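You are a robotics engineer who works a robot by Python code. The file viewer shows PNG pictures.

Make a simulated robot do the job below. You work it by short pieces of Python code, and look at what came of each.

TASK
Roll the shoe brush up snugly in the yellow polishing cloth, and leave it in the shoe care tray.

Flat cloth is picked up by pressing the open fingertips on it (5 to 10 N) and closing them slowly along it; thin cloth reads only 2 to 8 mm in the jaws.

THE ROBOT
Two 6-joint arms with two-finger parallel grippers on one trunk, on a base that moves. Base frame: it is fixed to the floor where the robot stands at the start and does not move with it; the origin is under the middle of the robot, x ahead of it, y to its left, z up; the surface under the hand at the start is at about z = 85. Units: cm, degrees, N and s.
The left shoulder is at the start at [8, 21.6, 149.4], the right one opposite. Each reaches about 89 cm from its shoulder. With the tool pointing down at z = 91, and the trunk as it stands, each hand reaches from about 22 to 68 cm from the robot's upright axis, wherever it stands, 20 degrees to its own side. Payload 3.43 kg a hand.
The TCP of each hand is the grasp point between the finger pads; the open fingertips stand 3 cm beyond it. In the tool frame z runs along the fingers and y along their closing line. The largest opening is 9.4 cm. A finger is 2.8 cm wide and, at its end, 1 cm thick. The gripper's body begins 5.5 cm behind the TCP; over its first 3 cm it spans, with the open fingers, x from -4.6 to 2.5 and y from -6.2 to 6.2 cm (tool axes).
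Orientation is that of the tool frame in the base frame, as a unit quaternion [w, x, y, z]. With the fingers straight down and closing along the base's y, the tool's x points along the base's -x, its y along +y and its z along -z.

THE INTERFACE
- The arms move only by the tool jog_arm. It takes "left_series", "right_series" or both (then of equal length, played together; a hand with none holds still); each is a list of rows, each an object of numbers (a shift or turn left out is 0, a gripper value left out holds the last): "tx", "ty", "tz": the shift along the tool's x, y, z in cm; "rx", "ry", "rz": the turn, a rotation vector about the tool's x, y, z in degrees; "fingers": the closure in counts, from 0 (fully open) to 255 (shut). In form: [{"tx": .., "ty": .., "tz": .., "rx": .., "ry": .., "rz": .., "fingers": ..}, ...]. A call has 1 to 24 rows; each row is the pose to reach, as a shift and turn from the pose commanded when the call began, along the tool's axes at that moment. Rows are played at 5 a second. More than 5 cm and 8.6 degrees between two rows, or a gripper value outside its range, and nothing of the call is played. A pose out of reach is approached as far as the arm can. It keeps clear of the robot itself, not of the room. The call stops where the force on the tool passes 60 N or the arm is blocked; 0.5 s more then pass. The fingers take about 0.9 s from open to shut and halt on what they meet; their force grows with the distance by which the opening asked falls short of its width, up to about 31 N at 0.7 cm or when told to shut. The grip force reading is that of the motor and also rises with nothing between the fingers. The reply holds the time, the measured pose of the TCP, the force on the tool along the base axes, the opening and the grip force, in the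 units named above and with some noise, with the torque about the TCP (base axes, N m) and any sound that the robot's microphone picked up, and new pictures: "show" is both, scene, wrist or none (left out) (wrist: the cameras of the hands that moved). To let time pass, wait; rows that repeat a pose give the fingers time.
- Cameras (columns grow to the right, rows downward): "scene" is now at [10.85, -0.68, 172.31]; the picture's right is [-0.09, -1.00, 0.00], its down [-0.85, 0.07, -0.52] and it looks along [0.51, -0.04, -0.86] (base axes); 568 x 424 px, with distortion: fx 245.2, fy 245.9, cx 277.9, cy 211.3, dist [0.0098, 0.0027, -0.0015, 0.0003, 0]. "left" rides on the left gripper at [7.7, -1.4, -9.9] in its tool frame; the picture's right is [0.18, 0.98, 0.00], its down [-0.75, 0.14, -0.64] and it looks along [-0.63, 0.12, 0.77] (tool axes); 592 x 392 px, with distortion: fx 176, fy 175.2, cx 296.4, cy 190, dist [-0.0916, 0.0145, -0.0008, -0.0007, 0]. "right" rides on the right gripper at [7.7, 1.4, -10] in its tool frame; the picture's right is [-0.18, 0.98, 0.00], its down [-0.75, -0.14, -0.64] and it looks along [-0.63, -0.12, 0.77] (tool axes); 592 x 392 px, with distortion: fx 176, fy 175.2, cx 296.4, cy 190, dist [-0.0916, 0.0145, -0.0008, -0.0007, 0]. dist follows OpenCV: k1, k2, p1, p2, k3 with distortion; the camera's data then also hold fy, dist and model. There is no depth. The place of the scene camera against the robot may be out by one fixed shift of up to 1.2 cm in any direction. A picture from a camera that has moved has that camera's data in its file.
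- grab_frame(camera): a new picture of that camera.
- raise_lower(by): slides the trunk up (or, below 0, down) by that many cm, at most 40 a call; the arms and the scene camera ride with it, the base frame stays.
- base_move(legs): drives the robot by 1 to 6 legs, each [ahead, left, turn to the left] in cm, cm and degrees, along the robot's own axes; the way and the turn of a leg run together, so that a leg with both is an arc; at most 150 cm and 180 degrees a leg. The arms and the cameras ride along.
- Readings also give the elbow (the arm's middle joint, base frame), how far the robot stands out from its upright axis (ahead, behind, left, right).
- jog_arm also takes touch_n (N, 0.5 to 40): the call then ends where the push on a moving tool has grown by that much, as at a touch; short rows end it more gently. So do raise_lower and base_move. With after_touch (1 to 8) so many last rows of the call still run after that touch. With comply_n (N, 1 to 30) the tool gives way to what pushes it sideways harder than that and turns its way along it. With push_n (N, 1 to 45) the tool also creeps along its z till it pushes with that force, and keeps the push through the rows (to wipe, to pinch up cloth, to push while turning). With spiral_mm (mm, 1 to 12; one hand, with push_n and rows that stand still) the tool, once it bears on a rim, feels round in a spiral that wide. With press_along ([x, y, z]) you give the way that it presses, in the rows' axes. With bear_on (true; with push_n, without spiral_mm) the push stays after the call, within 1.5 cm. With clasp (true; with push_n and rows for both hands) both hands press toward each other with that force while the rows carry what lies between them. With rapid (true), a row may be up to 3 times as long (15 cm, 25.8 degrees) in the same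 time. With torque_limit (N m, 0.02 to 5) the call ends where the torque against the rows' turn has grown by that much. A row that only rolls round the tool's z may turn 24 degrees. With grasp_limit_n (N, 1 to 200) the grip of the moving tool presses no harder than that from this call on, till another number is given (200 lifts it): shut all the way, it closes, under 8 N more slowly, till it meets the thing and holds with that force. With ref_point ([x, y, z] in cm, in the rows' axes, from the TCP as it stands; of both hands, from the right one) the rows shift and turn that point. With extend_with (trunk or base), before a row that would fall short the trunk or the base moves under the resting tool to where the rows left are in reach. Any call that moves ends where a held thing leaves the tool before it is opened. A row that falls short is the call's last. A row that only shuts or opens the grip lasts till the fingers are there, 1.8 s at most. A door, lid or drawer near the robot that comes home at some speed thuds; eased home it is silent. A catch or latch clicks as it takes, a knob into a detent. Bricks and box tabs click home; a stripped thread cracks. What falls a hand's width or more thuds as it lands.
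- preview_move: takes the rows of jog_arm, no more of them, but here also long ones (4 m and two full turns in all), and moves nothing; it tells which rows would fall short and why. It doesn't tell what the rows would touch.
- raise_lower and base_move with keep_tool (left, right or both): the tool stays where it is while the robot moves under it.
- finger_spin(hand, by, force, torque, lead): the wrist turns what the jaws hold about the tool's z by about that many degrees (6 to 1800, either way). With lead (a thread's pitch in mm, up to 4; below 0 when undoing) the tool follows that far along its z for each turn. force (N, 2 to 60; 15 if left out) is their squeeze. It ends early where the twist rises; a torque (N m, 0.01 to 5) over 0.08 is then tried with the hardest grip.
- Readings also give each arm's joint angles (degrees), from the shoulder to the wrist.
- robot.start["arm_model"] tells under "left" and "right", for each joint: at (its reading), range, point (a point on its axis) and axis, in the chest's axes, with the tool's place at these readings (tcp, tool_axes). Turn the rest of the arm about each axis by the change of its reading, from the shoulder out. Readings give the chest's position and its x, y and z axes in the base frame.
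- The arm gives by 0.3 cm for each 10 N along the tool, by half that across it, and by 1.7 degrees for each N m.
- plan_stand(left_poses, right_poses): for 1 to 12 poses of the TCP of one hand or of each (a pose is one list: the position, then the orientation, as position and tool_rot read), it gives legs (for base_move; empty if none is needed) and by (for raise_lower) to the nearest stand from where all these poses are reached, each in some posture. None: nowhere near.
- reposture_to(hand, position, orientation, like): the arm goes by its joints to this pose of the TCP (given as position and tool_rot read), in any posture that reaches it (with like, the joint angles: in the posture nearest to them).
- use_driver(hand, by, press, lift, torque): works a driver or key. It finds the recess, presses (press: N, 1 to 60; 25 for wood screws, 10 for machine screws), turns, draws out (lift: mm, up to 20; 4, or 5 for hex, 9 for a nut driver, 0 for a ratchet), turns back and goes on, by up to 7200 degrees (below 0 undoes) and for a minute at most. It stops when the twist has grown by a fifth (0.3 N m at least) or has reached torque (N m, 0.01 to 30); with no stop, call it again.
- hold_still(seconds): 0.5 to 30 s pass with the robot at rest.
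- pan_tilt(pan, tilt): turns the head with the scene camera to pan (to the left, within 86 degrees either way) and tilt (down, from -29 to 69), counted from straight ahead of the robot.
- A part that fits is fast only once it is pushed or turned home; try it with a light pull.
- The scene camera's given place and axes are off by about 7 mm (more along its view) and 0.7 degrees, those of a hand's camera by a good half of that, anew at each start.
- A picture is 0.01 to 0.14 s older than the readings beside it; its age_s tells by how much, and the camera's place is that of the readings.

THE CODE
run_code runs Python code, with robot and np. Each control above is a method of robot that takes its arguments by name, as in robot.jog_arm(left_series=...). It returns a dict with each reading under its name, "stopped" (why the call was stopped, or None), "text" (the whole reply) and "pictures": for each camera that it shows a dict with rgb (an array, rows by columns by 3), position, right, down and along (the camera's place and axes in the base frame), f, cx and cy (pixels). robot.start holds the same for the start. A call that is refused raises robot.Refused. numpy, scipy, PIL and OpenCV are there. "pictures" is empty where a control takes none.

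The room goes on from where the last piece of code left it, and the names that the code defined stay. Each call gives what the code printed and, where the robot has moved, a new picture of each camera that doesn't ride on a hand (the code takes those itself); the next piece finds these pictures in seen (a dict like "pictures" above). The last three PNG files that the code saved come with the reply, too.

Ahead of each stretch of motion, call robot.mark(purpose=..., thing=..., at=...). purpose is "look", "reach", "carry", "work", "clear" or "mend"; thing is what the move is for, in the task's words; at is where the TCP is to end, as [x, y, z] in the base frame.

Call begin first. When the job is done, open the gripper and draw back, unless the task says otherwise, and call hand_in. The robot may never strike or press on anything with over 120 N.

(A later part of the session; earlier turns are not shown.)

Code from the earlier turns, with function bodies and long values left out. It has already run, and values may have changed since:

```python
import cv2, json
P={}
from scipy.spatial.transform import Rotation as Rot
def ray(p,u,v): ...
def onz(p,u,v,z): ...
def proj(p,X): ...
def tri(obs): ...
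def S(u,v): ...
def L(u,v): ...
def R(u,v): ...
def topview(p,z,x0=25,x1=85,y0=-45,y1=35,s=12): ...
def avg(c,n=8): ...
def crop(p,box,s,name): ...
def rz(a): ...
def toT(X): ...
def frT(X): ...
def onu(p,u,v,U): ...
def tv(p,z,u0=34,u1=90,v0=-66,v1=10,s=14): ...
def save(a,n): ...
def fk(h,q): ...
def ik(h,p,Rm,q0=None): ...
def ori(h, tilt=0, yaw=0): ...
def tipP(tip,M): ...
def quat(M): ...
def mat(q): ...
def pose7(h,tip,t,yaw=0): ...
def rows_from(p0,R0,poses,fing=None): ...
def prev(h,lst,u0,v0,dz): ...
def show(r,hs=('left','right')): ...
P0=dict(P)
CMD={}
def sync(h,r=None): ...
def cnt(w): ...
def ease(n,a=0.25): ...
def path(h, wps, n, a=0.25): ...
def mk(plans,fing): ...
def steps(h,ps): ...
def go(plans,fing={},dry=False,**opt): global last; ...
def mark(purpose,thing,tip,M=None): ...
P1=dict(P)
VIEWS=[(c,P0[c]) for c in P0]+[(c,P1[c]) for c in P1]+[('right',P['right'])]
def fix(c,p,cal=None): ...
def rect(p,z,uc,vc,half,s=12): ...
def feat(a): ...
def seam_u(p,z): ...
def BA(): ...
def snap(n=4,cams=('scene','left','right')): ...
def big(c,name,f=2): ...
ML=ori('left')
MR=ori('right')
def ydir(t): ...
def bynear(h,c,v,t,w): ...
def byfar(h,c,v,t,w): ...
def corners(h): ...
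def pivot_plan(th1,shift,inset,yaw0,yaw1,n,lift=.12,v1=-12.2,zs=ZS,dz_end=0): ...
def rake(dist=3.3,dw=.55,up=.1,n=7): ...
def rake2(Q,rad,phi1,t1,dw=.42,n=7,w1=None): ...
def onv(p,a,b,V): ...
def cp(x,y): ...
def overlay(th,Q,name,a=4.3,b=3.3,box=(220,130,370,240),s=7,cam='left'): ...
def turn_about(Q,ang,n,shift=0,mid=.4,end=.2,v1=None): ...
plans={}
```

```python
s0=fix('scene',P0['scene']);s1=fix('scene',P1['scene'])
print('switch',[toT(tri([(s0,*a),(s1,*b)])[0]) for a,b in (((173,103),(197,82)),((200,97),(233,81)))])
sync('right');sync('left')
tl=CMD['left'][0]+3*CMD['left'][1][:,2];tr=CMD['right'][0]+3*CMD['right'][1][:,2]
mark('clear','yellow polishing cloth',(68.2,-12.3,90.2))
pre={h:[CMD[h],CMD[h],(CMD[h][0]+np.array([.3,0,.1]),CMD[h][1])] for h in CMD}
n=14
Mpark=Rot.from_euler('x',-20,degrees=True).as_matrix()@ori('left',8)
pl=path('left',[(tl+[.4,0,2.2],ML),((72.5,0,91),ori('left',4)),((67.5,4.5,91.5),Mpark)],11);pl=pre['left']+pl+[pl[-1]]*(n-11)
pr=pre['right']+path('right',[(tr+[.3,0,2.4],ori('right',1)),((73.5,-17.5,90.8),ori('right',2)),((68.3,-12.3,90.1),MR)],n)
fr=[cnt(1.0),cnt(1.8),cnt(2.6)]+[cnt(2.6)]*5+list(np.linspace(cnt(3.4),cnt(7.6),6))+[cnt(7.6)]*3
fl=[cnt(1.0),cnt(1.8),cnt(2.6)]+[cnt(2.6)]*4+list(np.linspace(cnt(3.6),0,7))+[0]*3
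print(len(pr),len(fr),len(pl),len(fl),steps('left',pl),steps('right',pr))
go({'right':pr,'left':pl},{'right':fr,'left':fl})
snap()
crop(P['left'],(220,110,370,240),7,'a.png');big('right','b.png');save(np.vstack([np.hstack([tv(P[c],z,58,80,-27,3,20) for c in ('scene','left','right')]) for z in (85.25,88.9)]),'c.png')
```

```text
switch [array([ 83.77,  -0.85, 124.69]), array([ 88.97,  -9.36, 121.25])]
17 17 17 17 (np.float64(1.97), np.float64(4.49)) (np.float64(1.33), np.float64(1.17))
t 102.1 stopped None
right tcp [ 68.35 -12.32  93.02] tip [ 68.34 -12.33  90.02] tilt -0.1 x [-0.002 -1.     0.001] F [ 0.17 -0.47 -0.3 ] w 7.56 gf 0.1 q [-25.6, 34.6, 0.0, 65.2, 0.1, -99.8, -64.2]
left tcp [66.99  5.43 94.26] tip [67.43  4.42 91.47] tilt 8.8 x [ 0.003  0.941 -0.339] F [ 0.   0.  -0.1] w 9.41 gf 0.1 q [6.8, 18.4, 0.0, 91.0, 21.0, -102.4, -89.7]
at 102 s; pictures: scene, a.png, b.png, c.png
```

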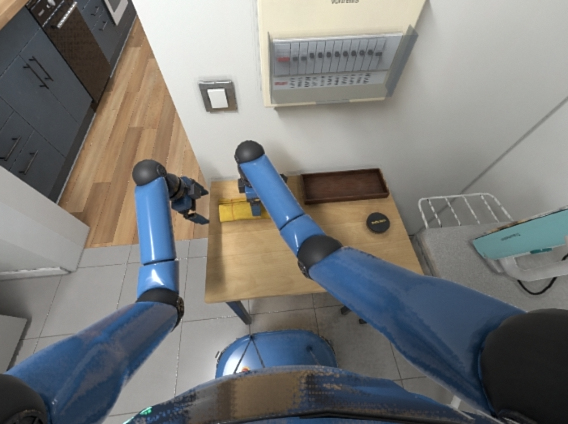

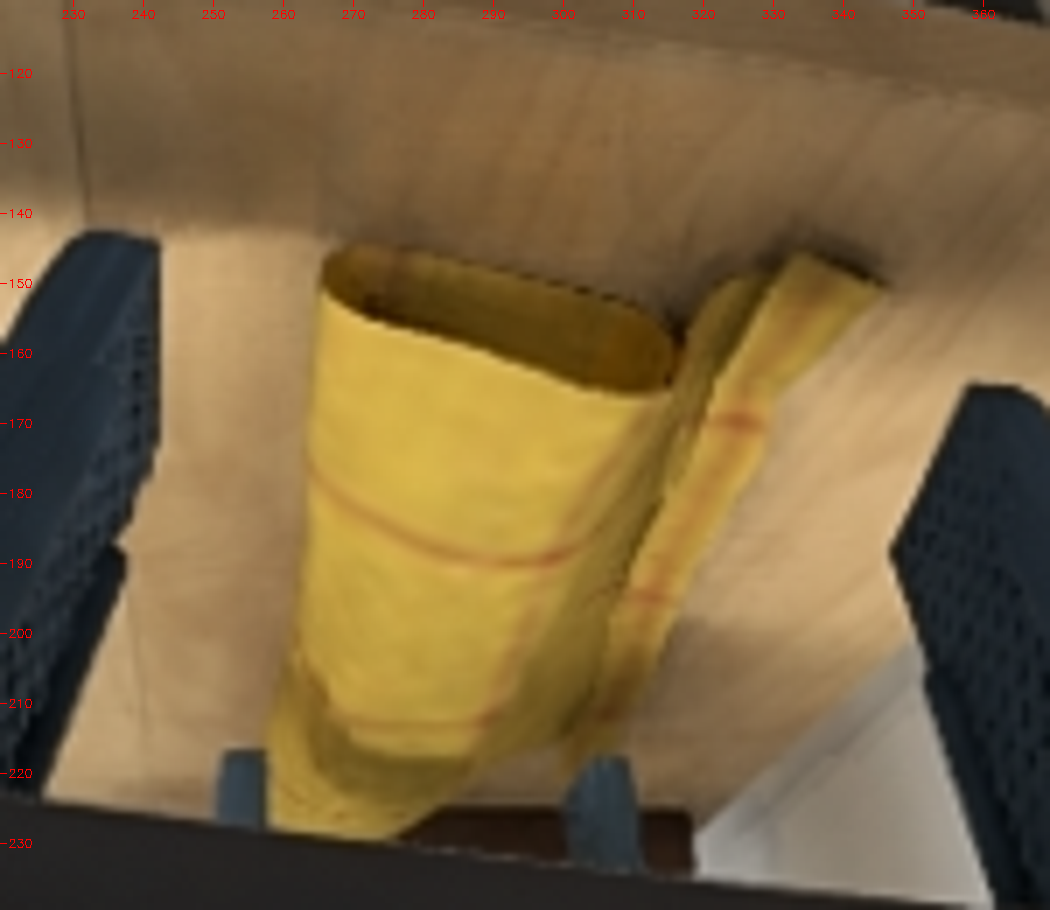

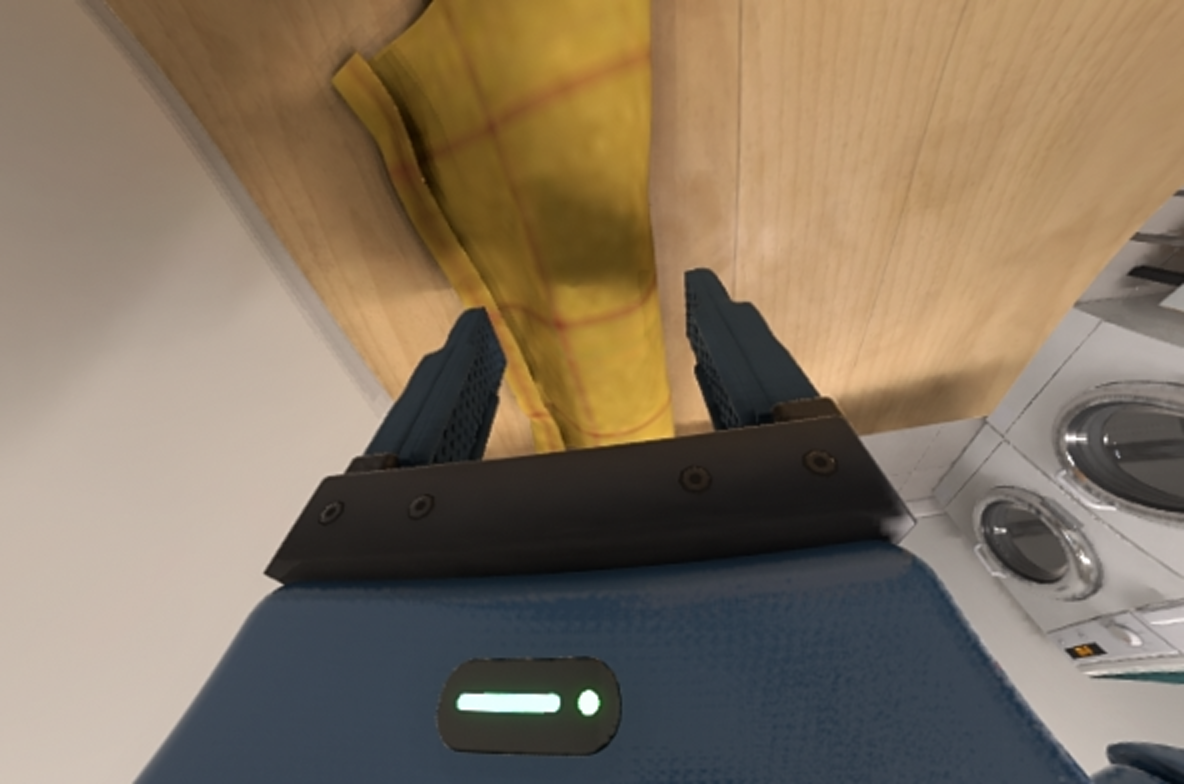

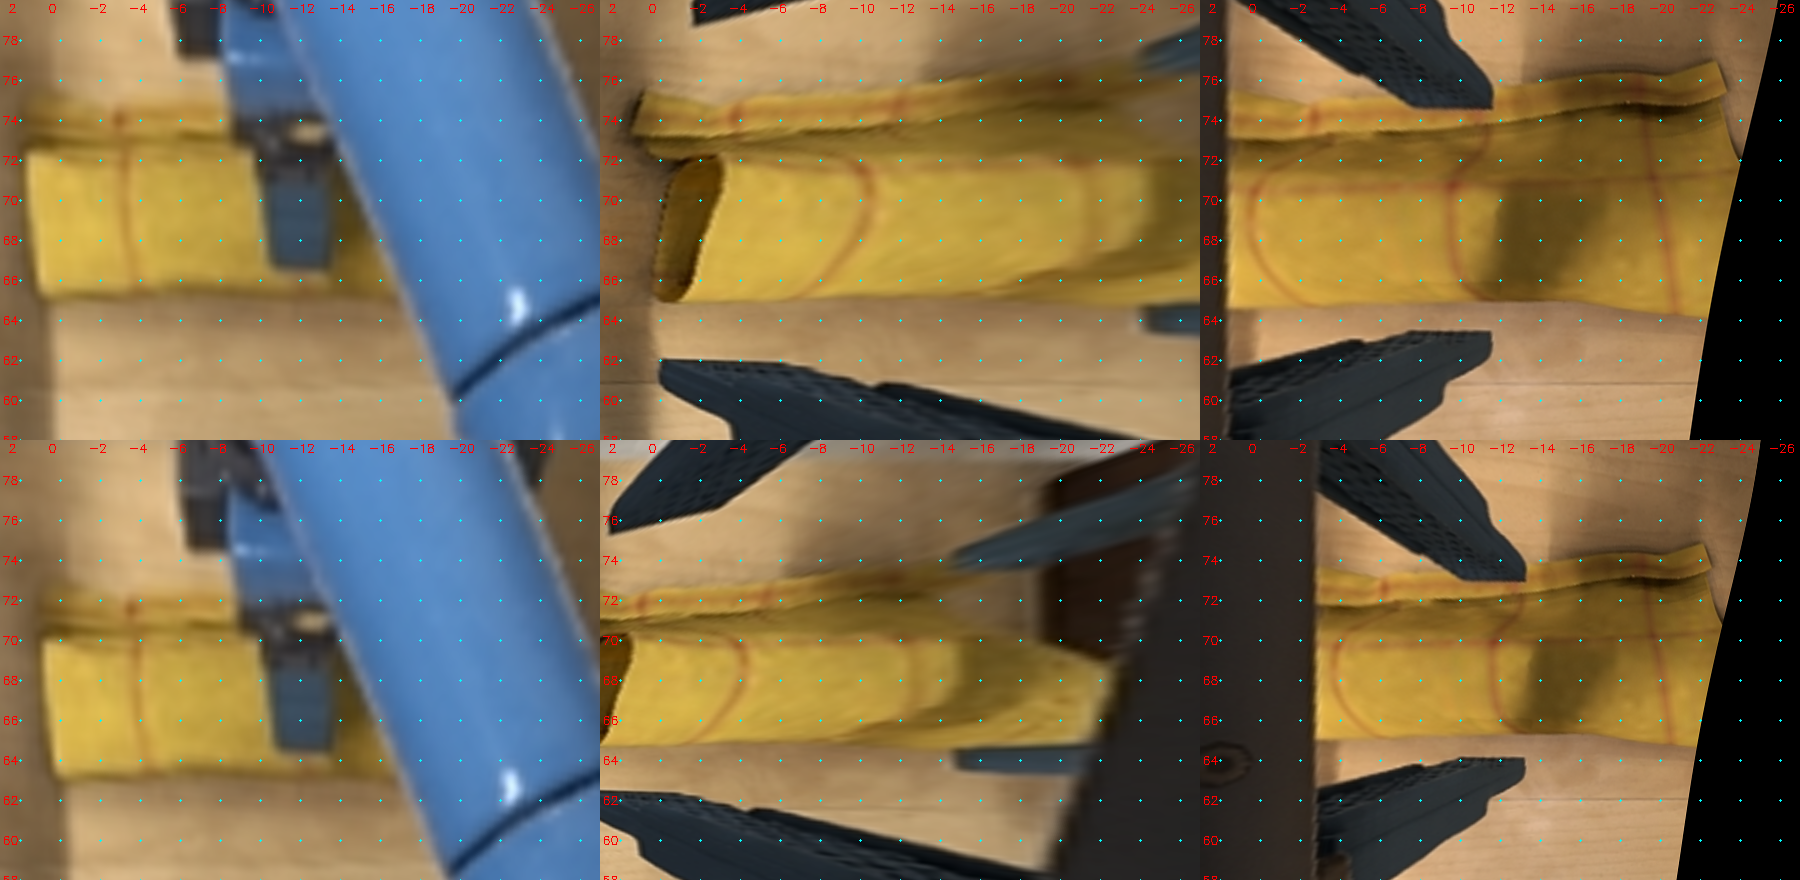

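```python
sync('right')
mark('reach','rolled-up shoe brush',(68.2,-12.3,86.2))
ps=path('right',[((68.2,-12.3,86.2),MR)],6);ps+=[ps[-1]]*3
go({'right':ps},{'right':[cnt(7.2)]*6+[cnt(6.5),cnt(5.8),255]},grasp_limit_n=14)
snap()
crop(P['left'],(220,110,370,240),7,'a.png');big('right','b.png')
V=[fix(c,p) for c,p in VIEWS]
save(np.vstack([np.hstack([tv(p_,z,66,86,-64,-26,16) for p_ in (V[1],V[5],P['scene'])]) for z in (85.15,88.0,88.3)]),'c.png')
```

```text
t 105.6 stopped None
right tcp [ 68.36 -12.28  89.2 ] tip [ 68.35 -12.29  86.2 ] tilt -0.2 x [-0.002 -1.     0.002] F [-0.13 -0.07  0.7 ] w 4.63 gf 12.3 q [-25.6, 34.6, 0.0, 58.4, 0.0, -93.1, -64.1]
at 106 s; pictures: scene, a.png, b.png, c.png
```

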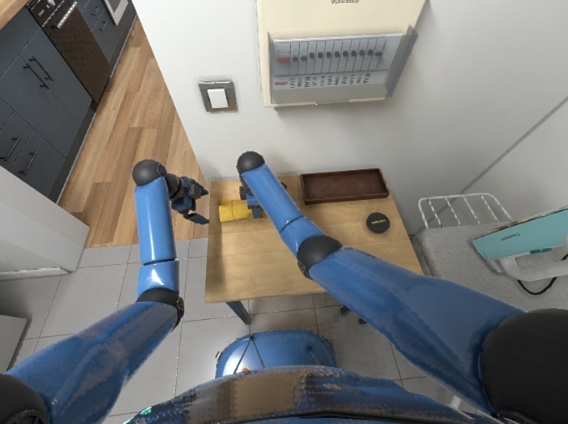

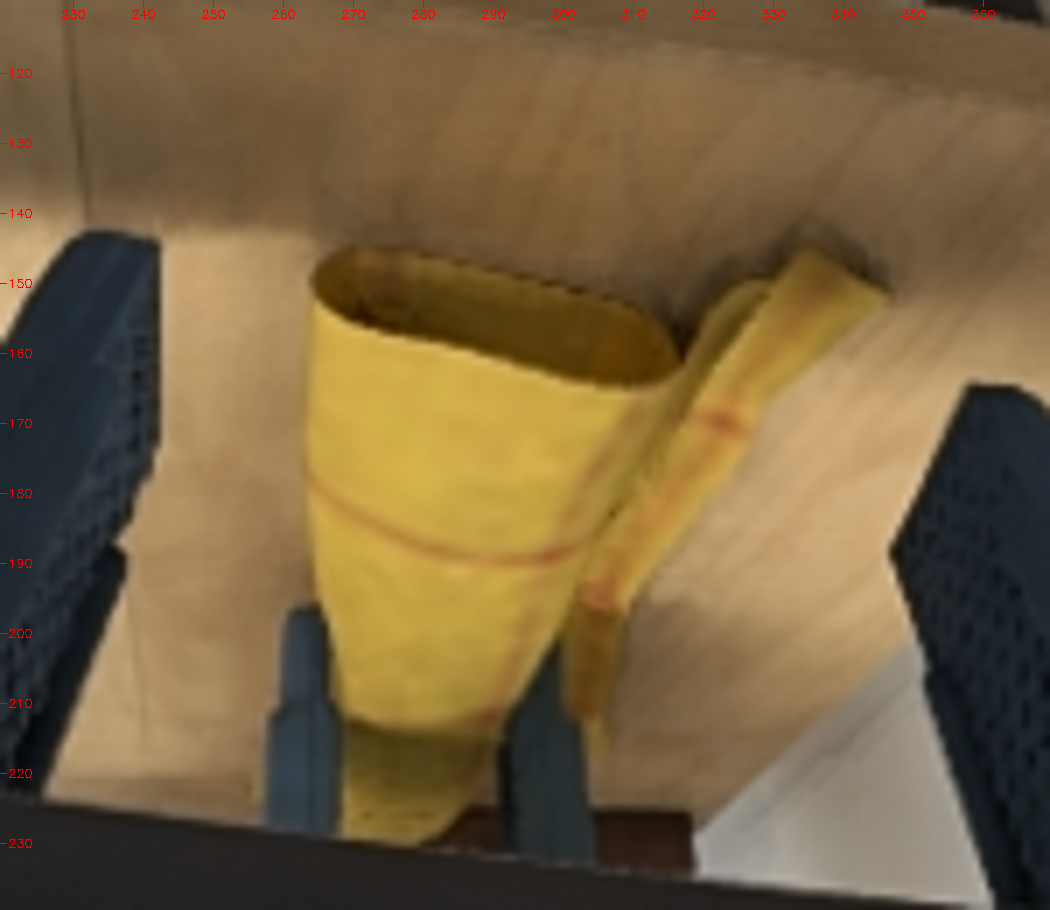

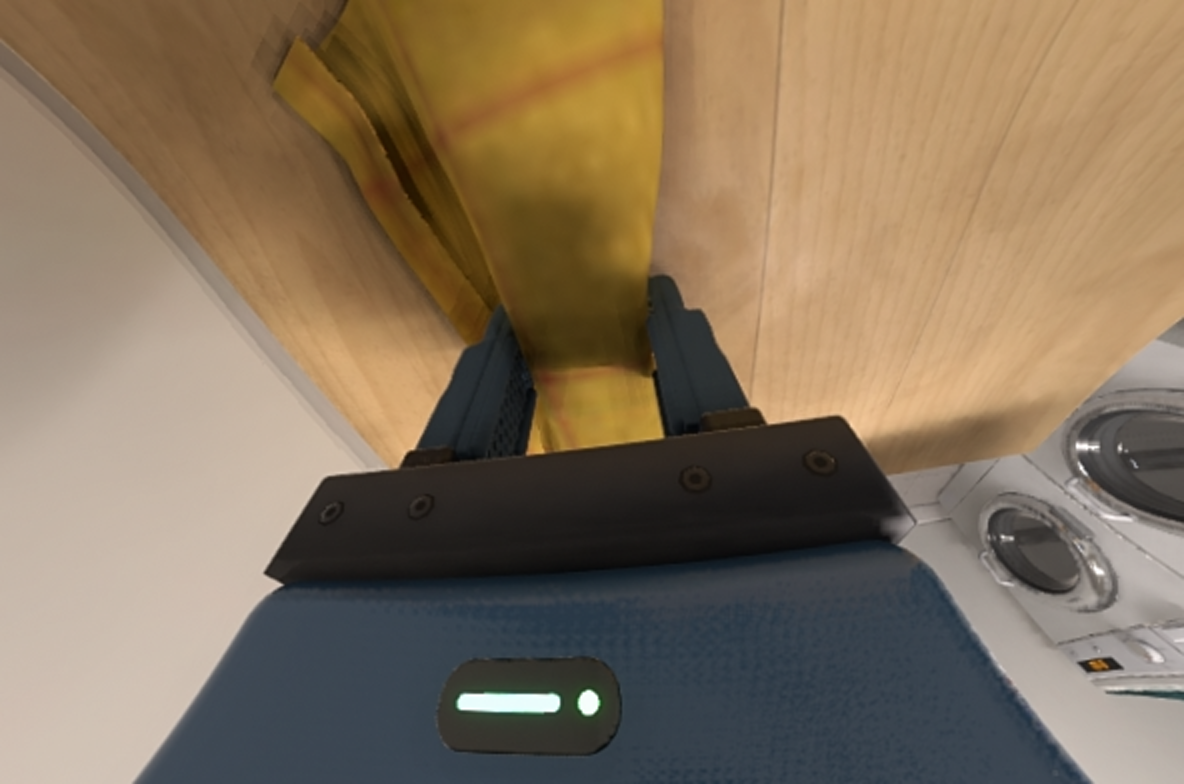

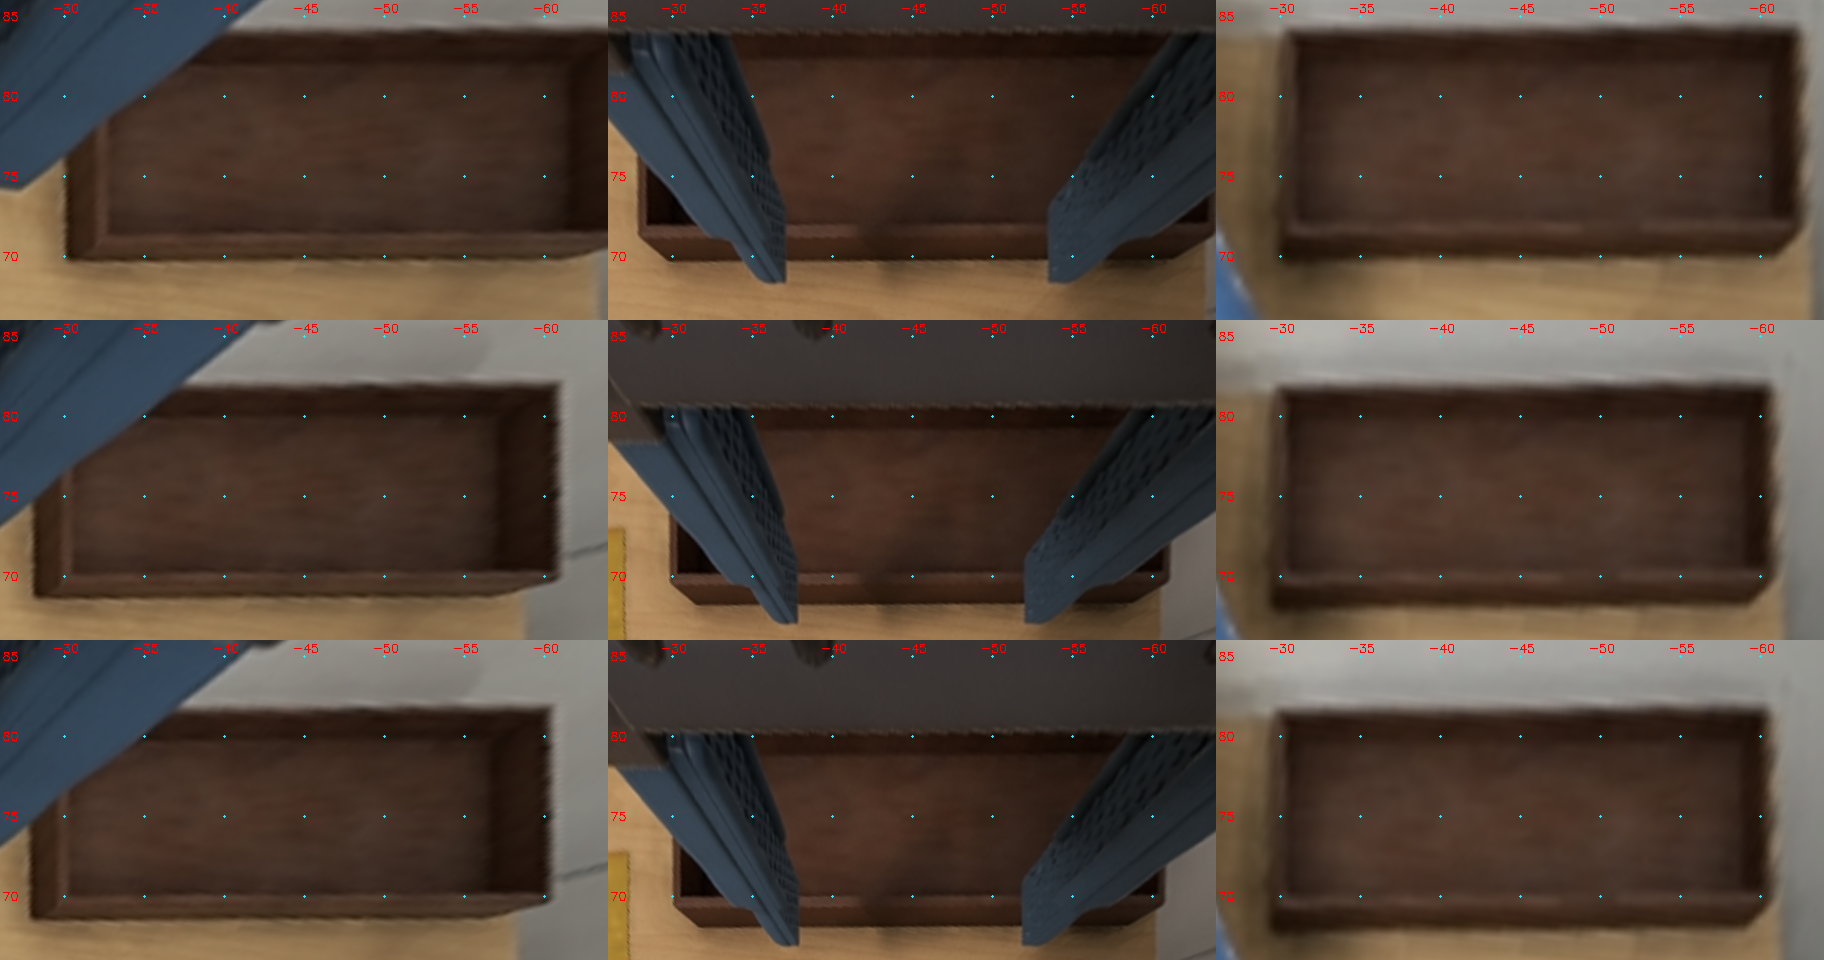

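```python
sync('right')
mark('carry','rolled-up shoe brush',(76.6,-45.5,86.8))
ps=path('right',[((68.0,-12.6,89.0),MR),((66.3,-16,92.4),MR)],10)
go({'right':ps})
snap()
crop(P['left'],(220,140,370,250),7,'a.png');big('right','b.png');crop(P['scene'],(200,170,340,250),8,'c.png')
```

```text
t 107.9 stopped None
right tcp [ 66.18 -16.15  95.41] tip [ 66.18 -16.13  92.41] tilt -0.0 x [ 0.001 -1.    -0.007] F [-0.32 -0.01 -0.7 ] w 4.62 gf 11.7 q [-22.7, 28.7, 0.0, 79.4, 0.4, -108.0, -67.3]
at 108 s; pictures: scene, a.png, b.png, c.png
```

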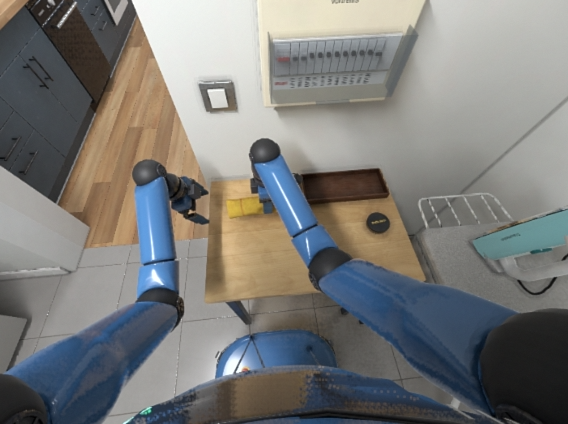

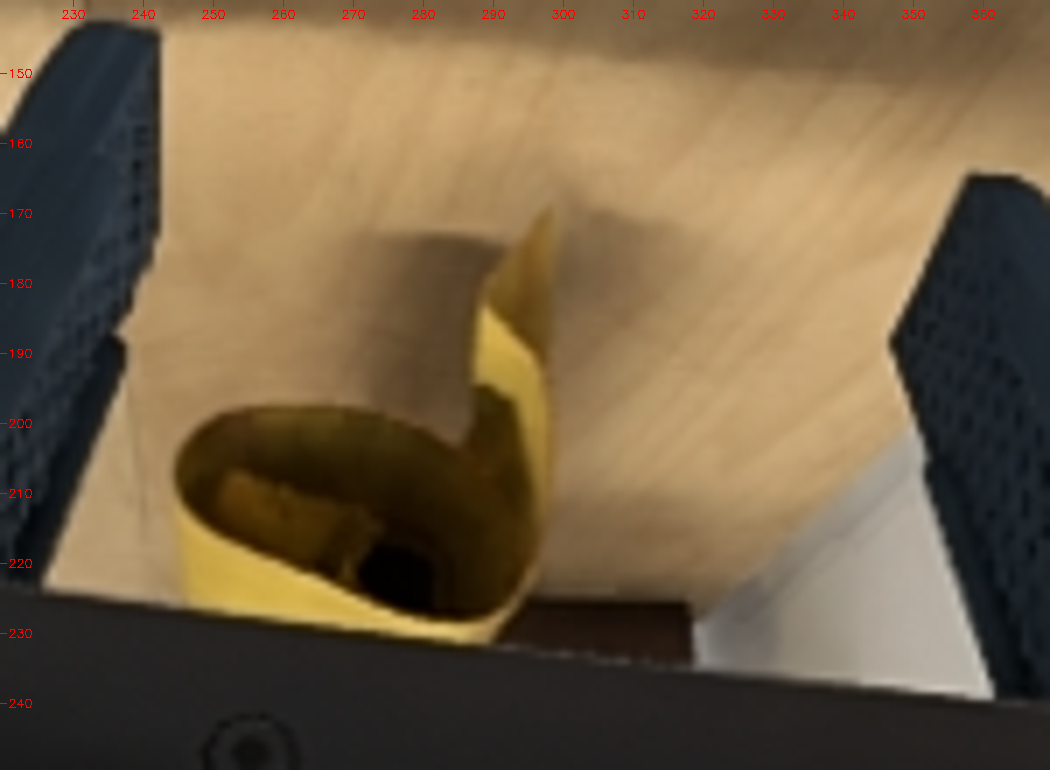

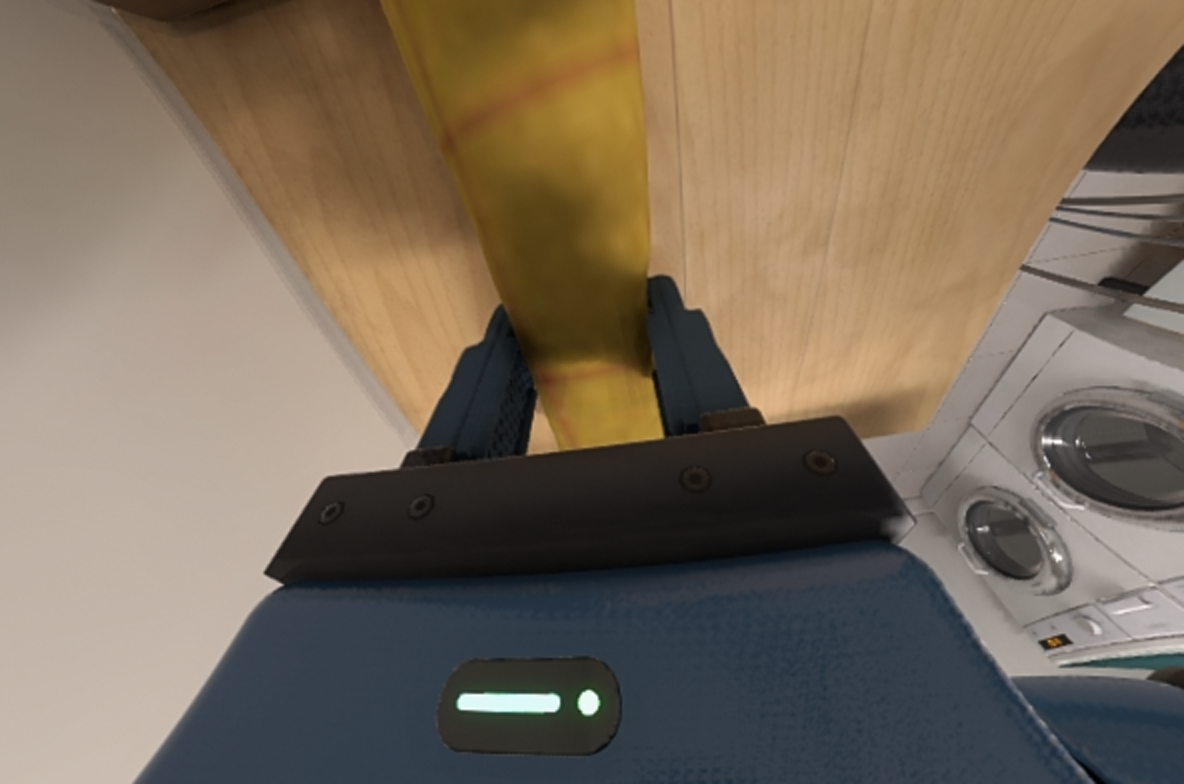

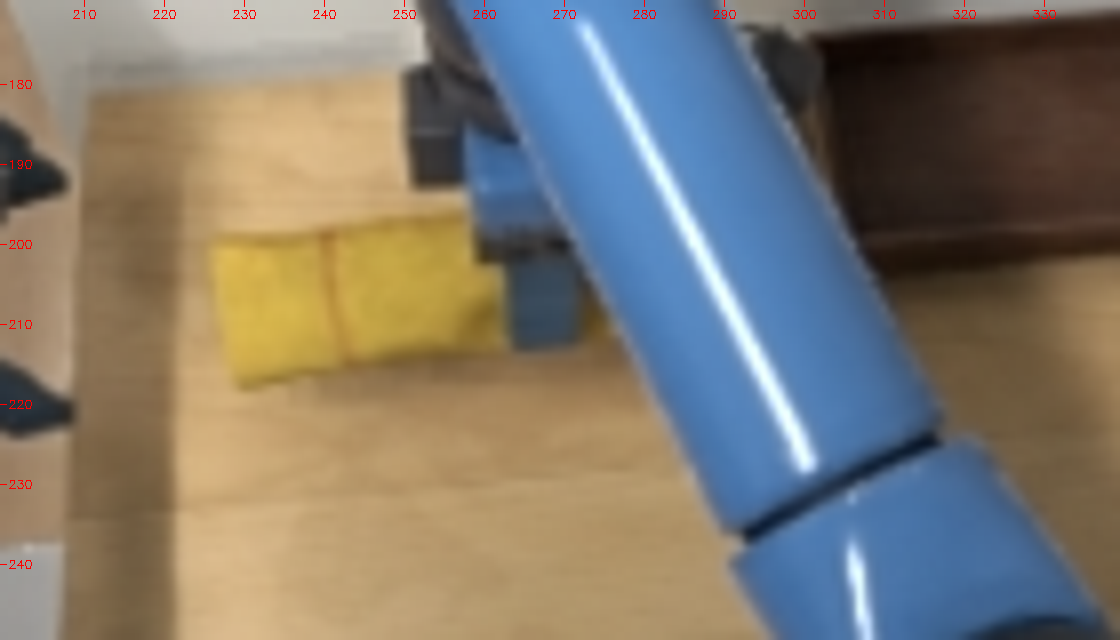

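```python
sync('right')
ps1=path('right',[((65.2,-30,92.4),MR),((65.1,-43.3,92.3),MR),((65.8,-45.5,91.6),MR)],14)
go({'right':ps1})
snap(cams=('right',));save(tv(P['right'],88.0,56,86,-64,-30,22),'a.png')
sync('right')
ps2=path('right',[((67.5,-45.5,90.6),MR),((70.5,-45.5,90.25),MR),((74.3,-45.5,90.0),MR),((75.9,-45.5,88.6),MR),((76.5,-45.5,87.5),MR)],16)
go({'right':ps2})
snap()
big('right','b.png');crop(P['scene'],(280,150,410,240),8,'c.png')
```

```text
t 111.5 stopped None
right tcp [ 65.73 -45.46  94.59] tip [ 65.73 -45.47  91.59] tilt -0.0 x [ 0.001 -1.     0.003] F [ 0.82 -0.05 -0.3 ] w 4.62 gf 12.2 q [10.8, 22.5, 0.0, 88.1, -0.1, -110.7, -101.0]
t 114.9 stopped None
right tcp [ 76.59 -45.36  90.66] tip [ 76.58 -45.37  87.66] tilt -0.2 x [ 0.001 -1.     0.002] F [ 0.14 -0.57 -1.2 ] w 4.62 gf 11.3 q [8.9, 42.9, 0.0, 45.7, -0.1, -88.8, -99.0]
at 115 s; pictures: scene, a.png, b.png, c.png
```

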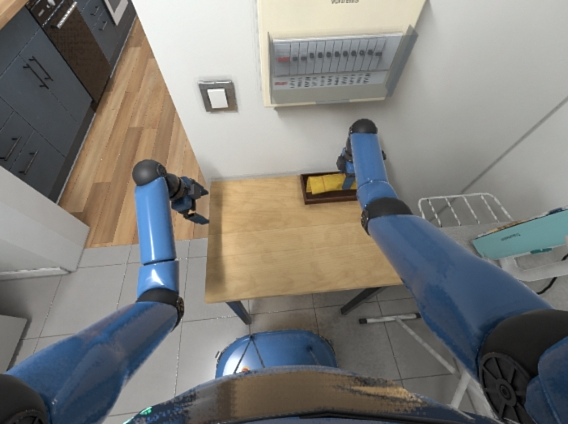

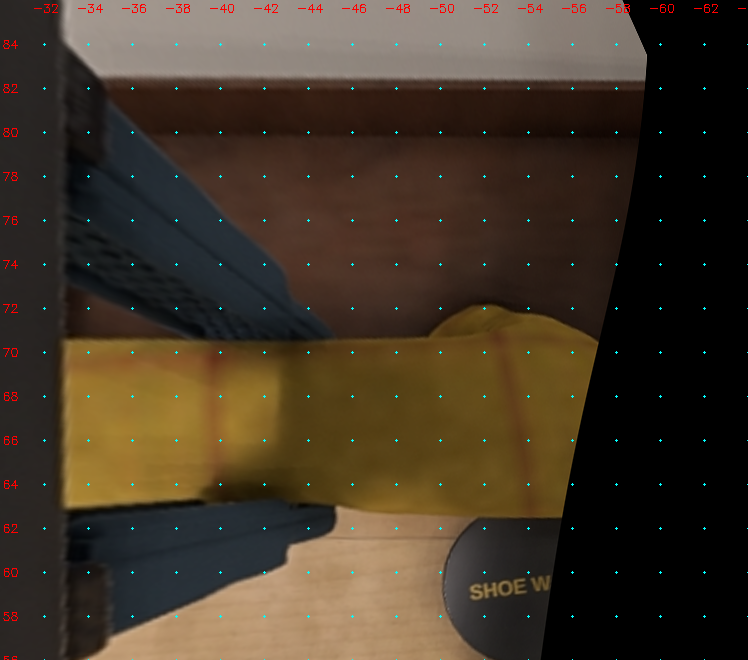

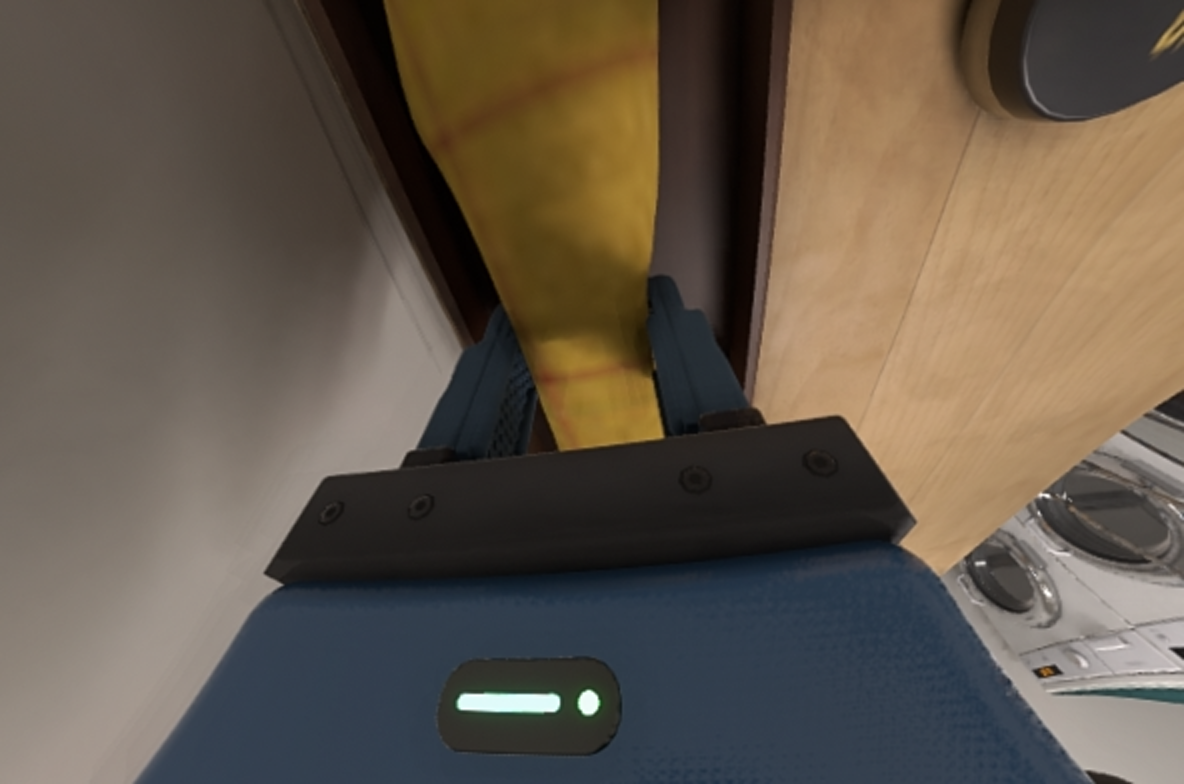

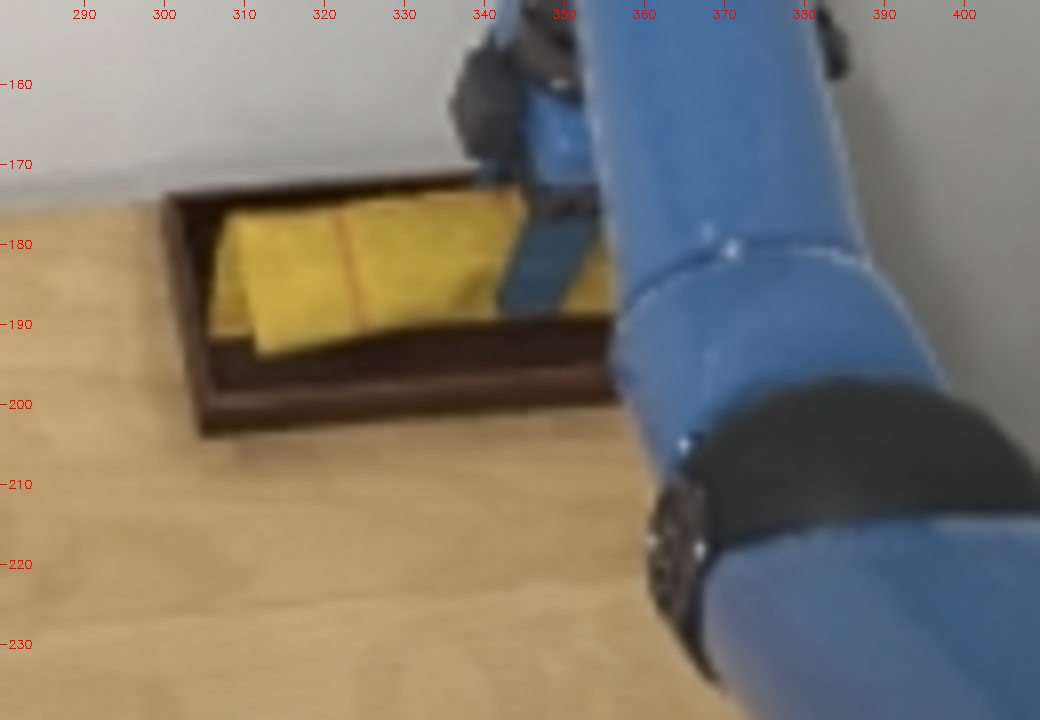

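```python
def gam(a,g=.6): return (255*(a/255.)**g).astype(np.uint8)
save(gam(np.vstack([np.hstack([tv(P[c],z,68,85,-63,-28,24) for c in ('scene','right')]) for z in (85.7,88.0,90.2)])),'c.png')
crop(P['left'],(240,190,340,245),10,'a.png')
```

```text
at 115 s; pictures: c.png, a.png
```

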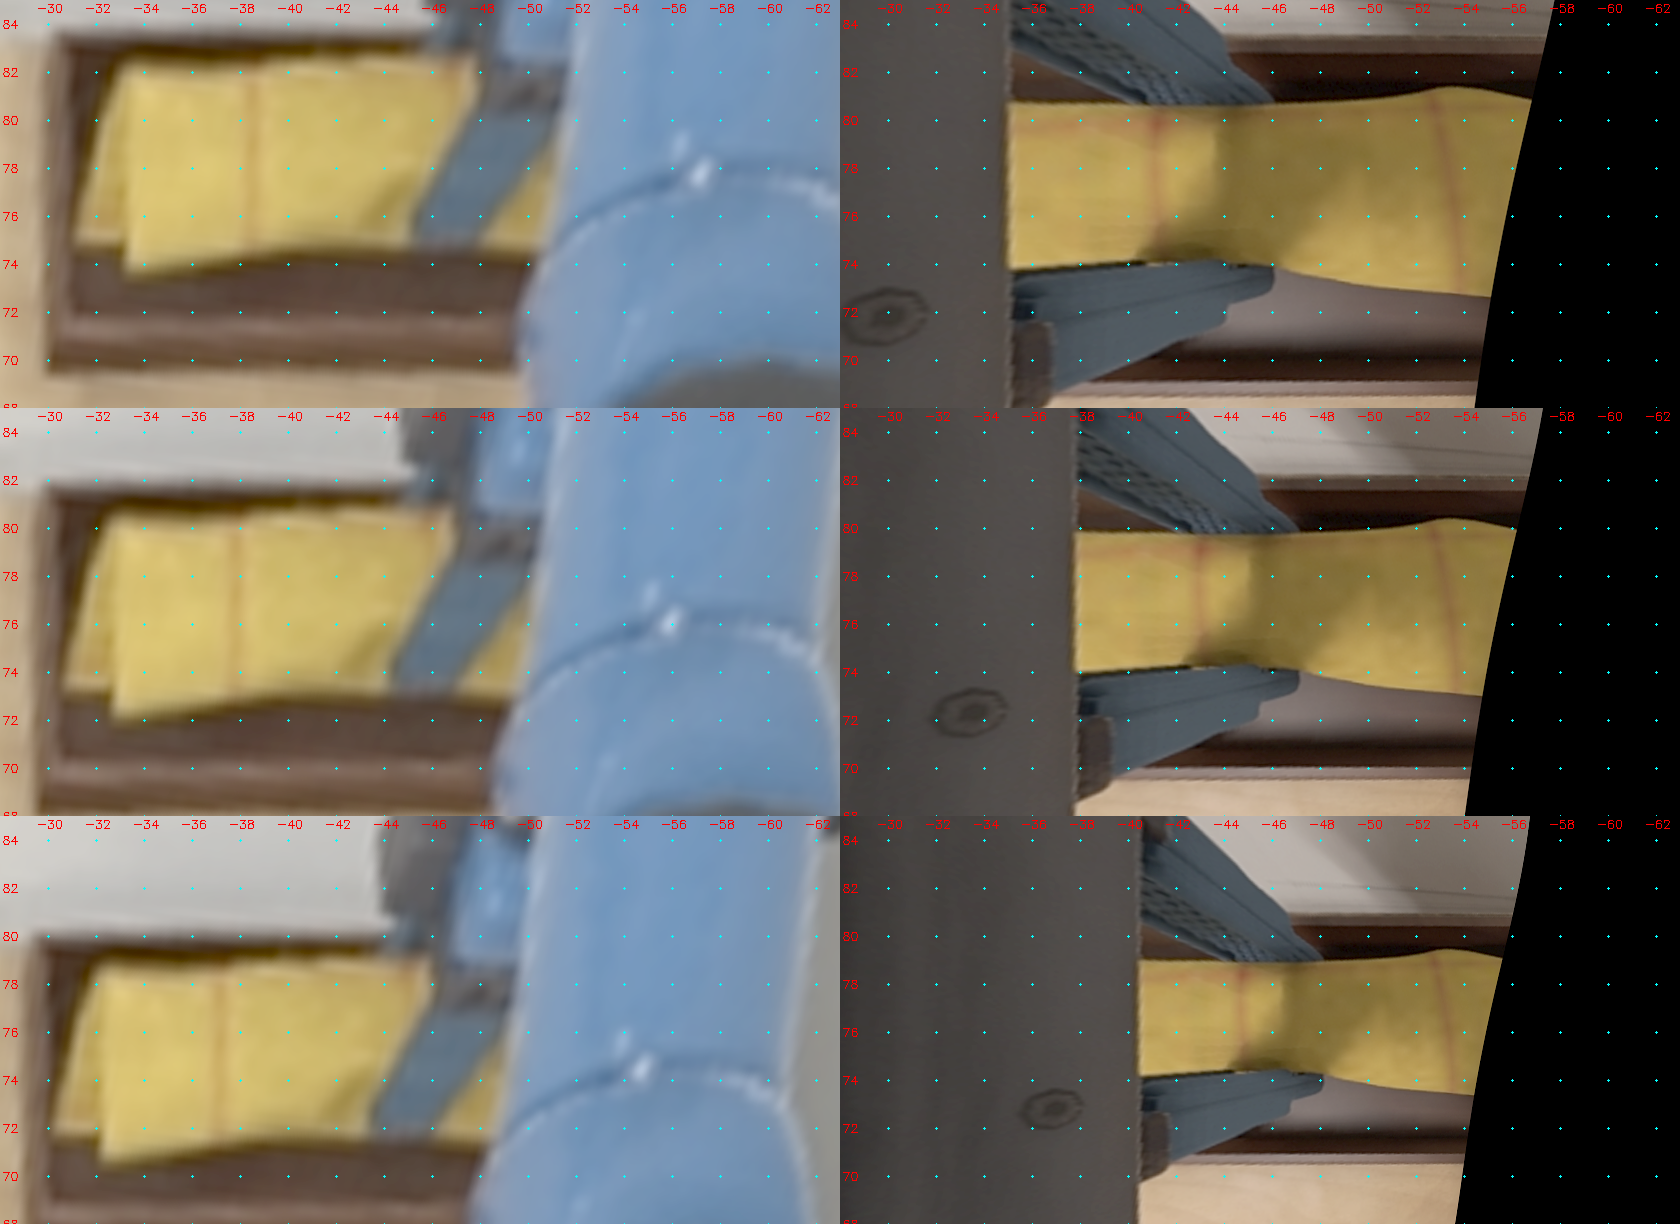

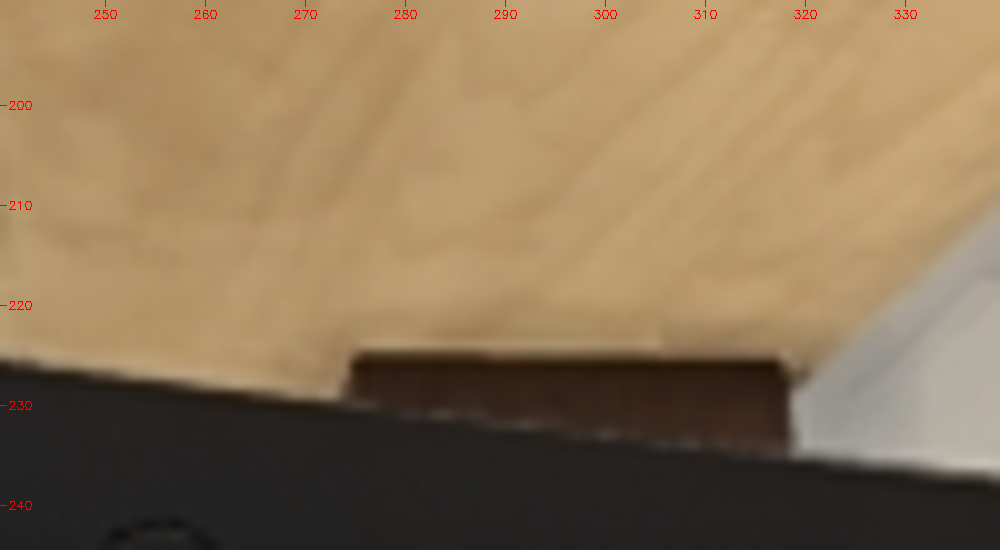

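```python
sync('right')
p,M=CMD['right']
ps=[(p+np.array([.1*k,-.45*min(1,1.6*k),-1.3*k]),M) for k in np.arange(1,6)/5]
go({'right':ps},touch_n=2)
snap()
big('right','b.png');crop(P['scene'],(280,150,410,240),8,'c.png')
```

```text
t 116.4 stopped stopped in row 5 (right hand): the force on the tool changed by as much as was asked; the commanded pose now lies on the row's line, as far along as the tool got
right tcp [ 76.64 -45.96  89.83] tip [ 76.63 -45.97  86.83] tilt -0.0 x [ 0.001 -1.     0.003] F [-0.57 -0.14  0.7 ] w 4.62 gf 11.9 q [9.3, 43.5, 0.0, 43.6, -0.1, -87.1, -99.4]
at 117 s; pictures: scene, b.png, c.png
```

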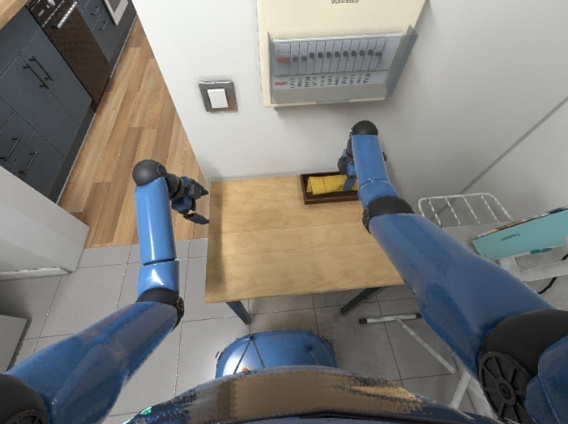

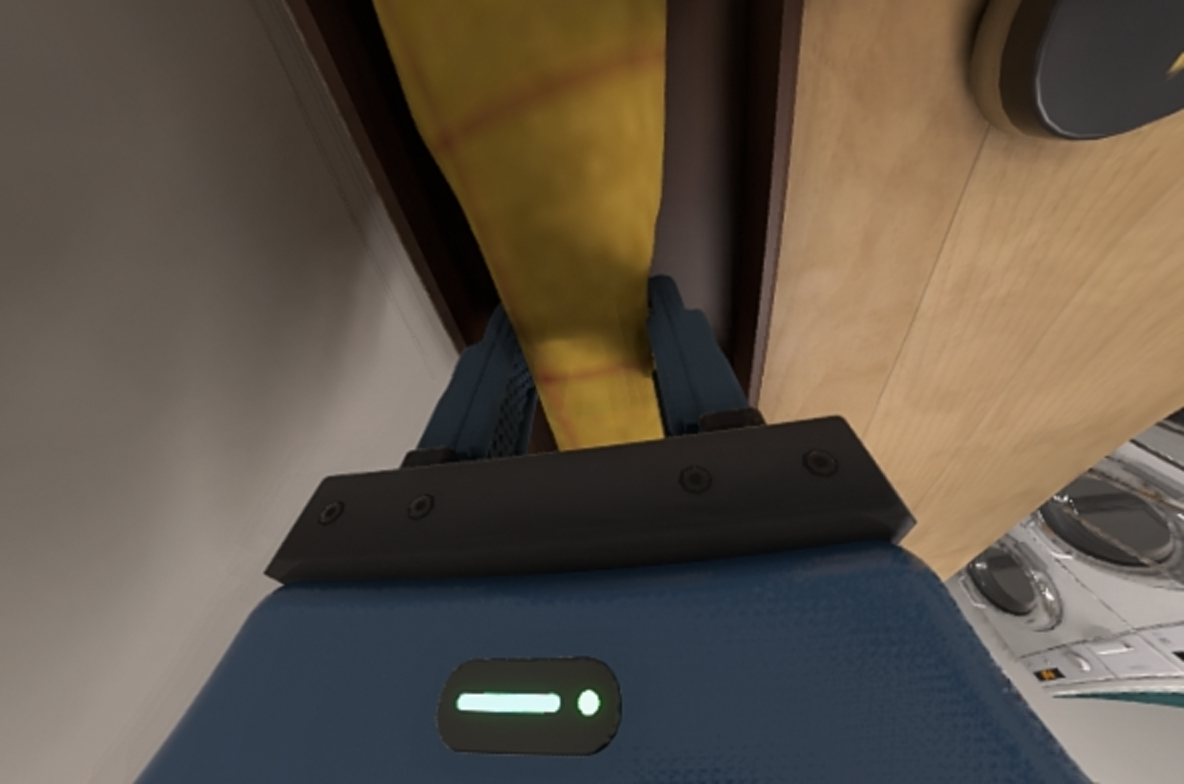

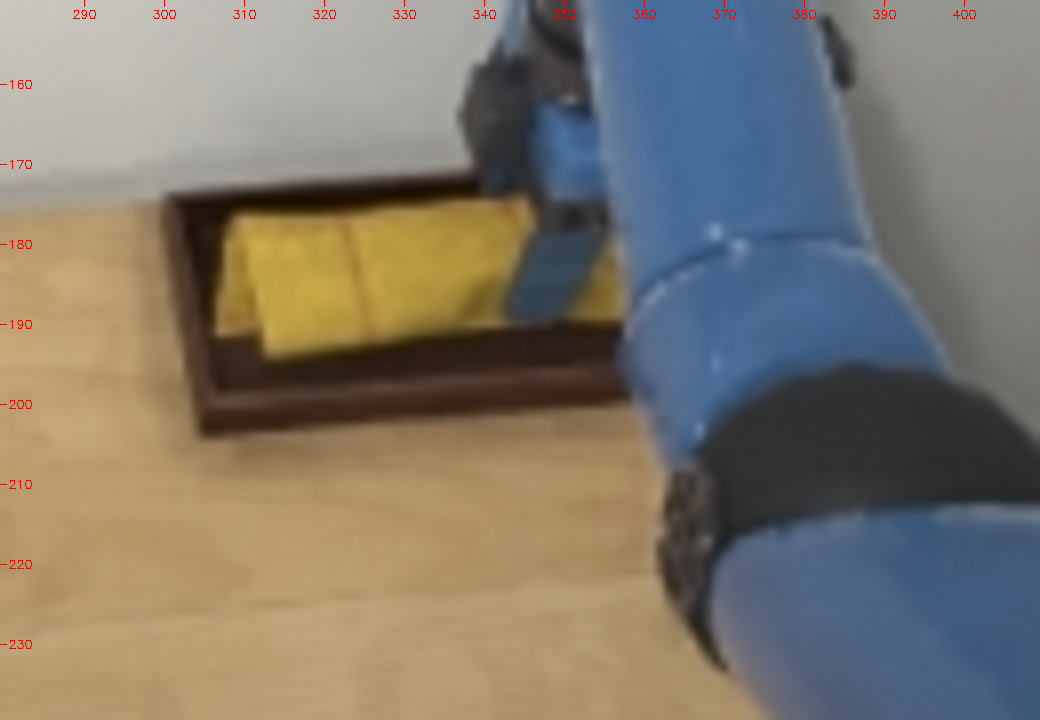

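```python
sync('right')
p,M=CMD['right'];tip=p+3*M[:,2]
mark('clear','rolled-up shoe brush',(68,-47,92.5),ori('right',15))
ps=[CMD['right']]*2+path('right',[(tip+[-.05,0,3.2],MR),((74.5,-46.2,91.6),ori('right',5)),((68,-47,92.5),ori('right',15))],12)
go({'right':ps},{'right':[cnt(5.4),cnt(6.1)]+[cnt(6.1)]*8+[cnt(7),cnt(8),cnt(9),0]})
snap()
save(gam(cv2.resize(P['right']['rgb'],None,fx=2,fy=2,interpolation=cv2.INTER_CUBIC),.75),'b.png')
save(gam(np.vstack([np.hstack([tv(P[c],z,68,85,-63,-28,24) for c in ('scene','right')]) for z in (85.7,89.4)])),'c.png')
```

```text
t 120.4 stopped None
right tcp [ 67.05 -47.05  95.42] tip [ 67.82 -47.05  92.52] tilt 14.9 x [-0.006 -1.    -0.002] F [ 0.46  0.8  -0.3 ] w 9.36 gf 0.0 q [13.8, 17.1, 0.0, 96.4, 3.6, -98.9, -102.5]
at 120 s; pictures: scene, b.png, c.png
```

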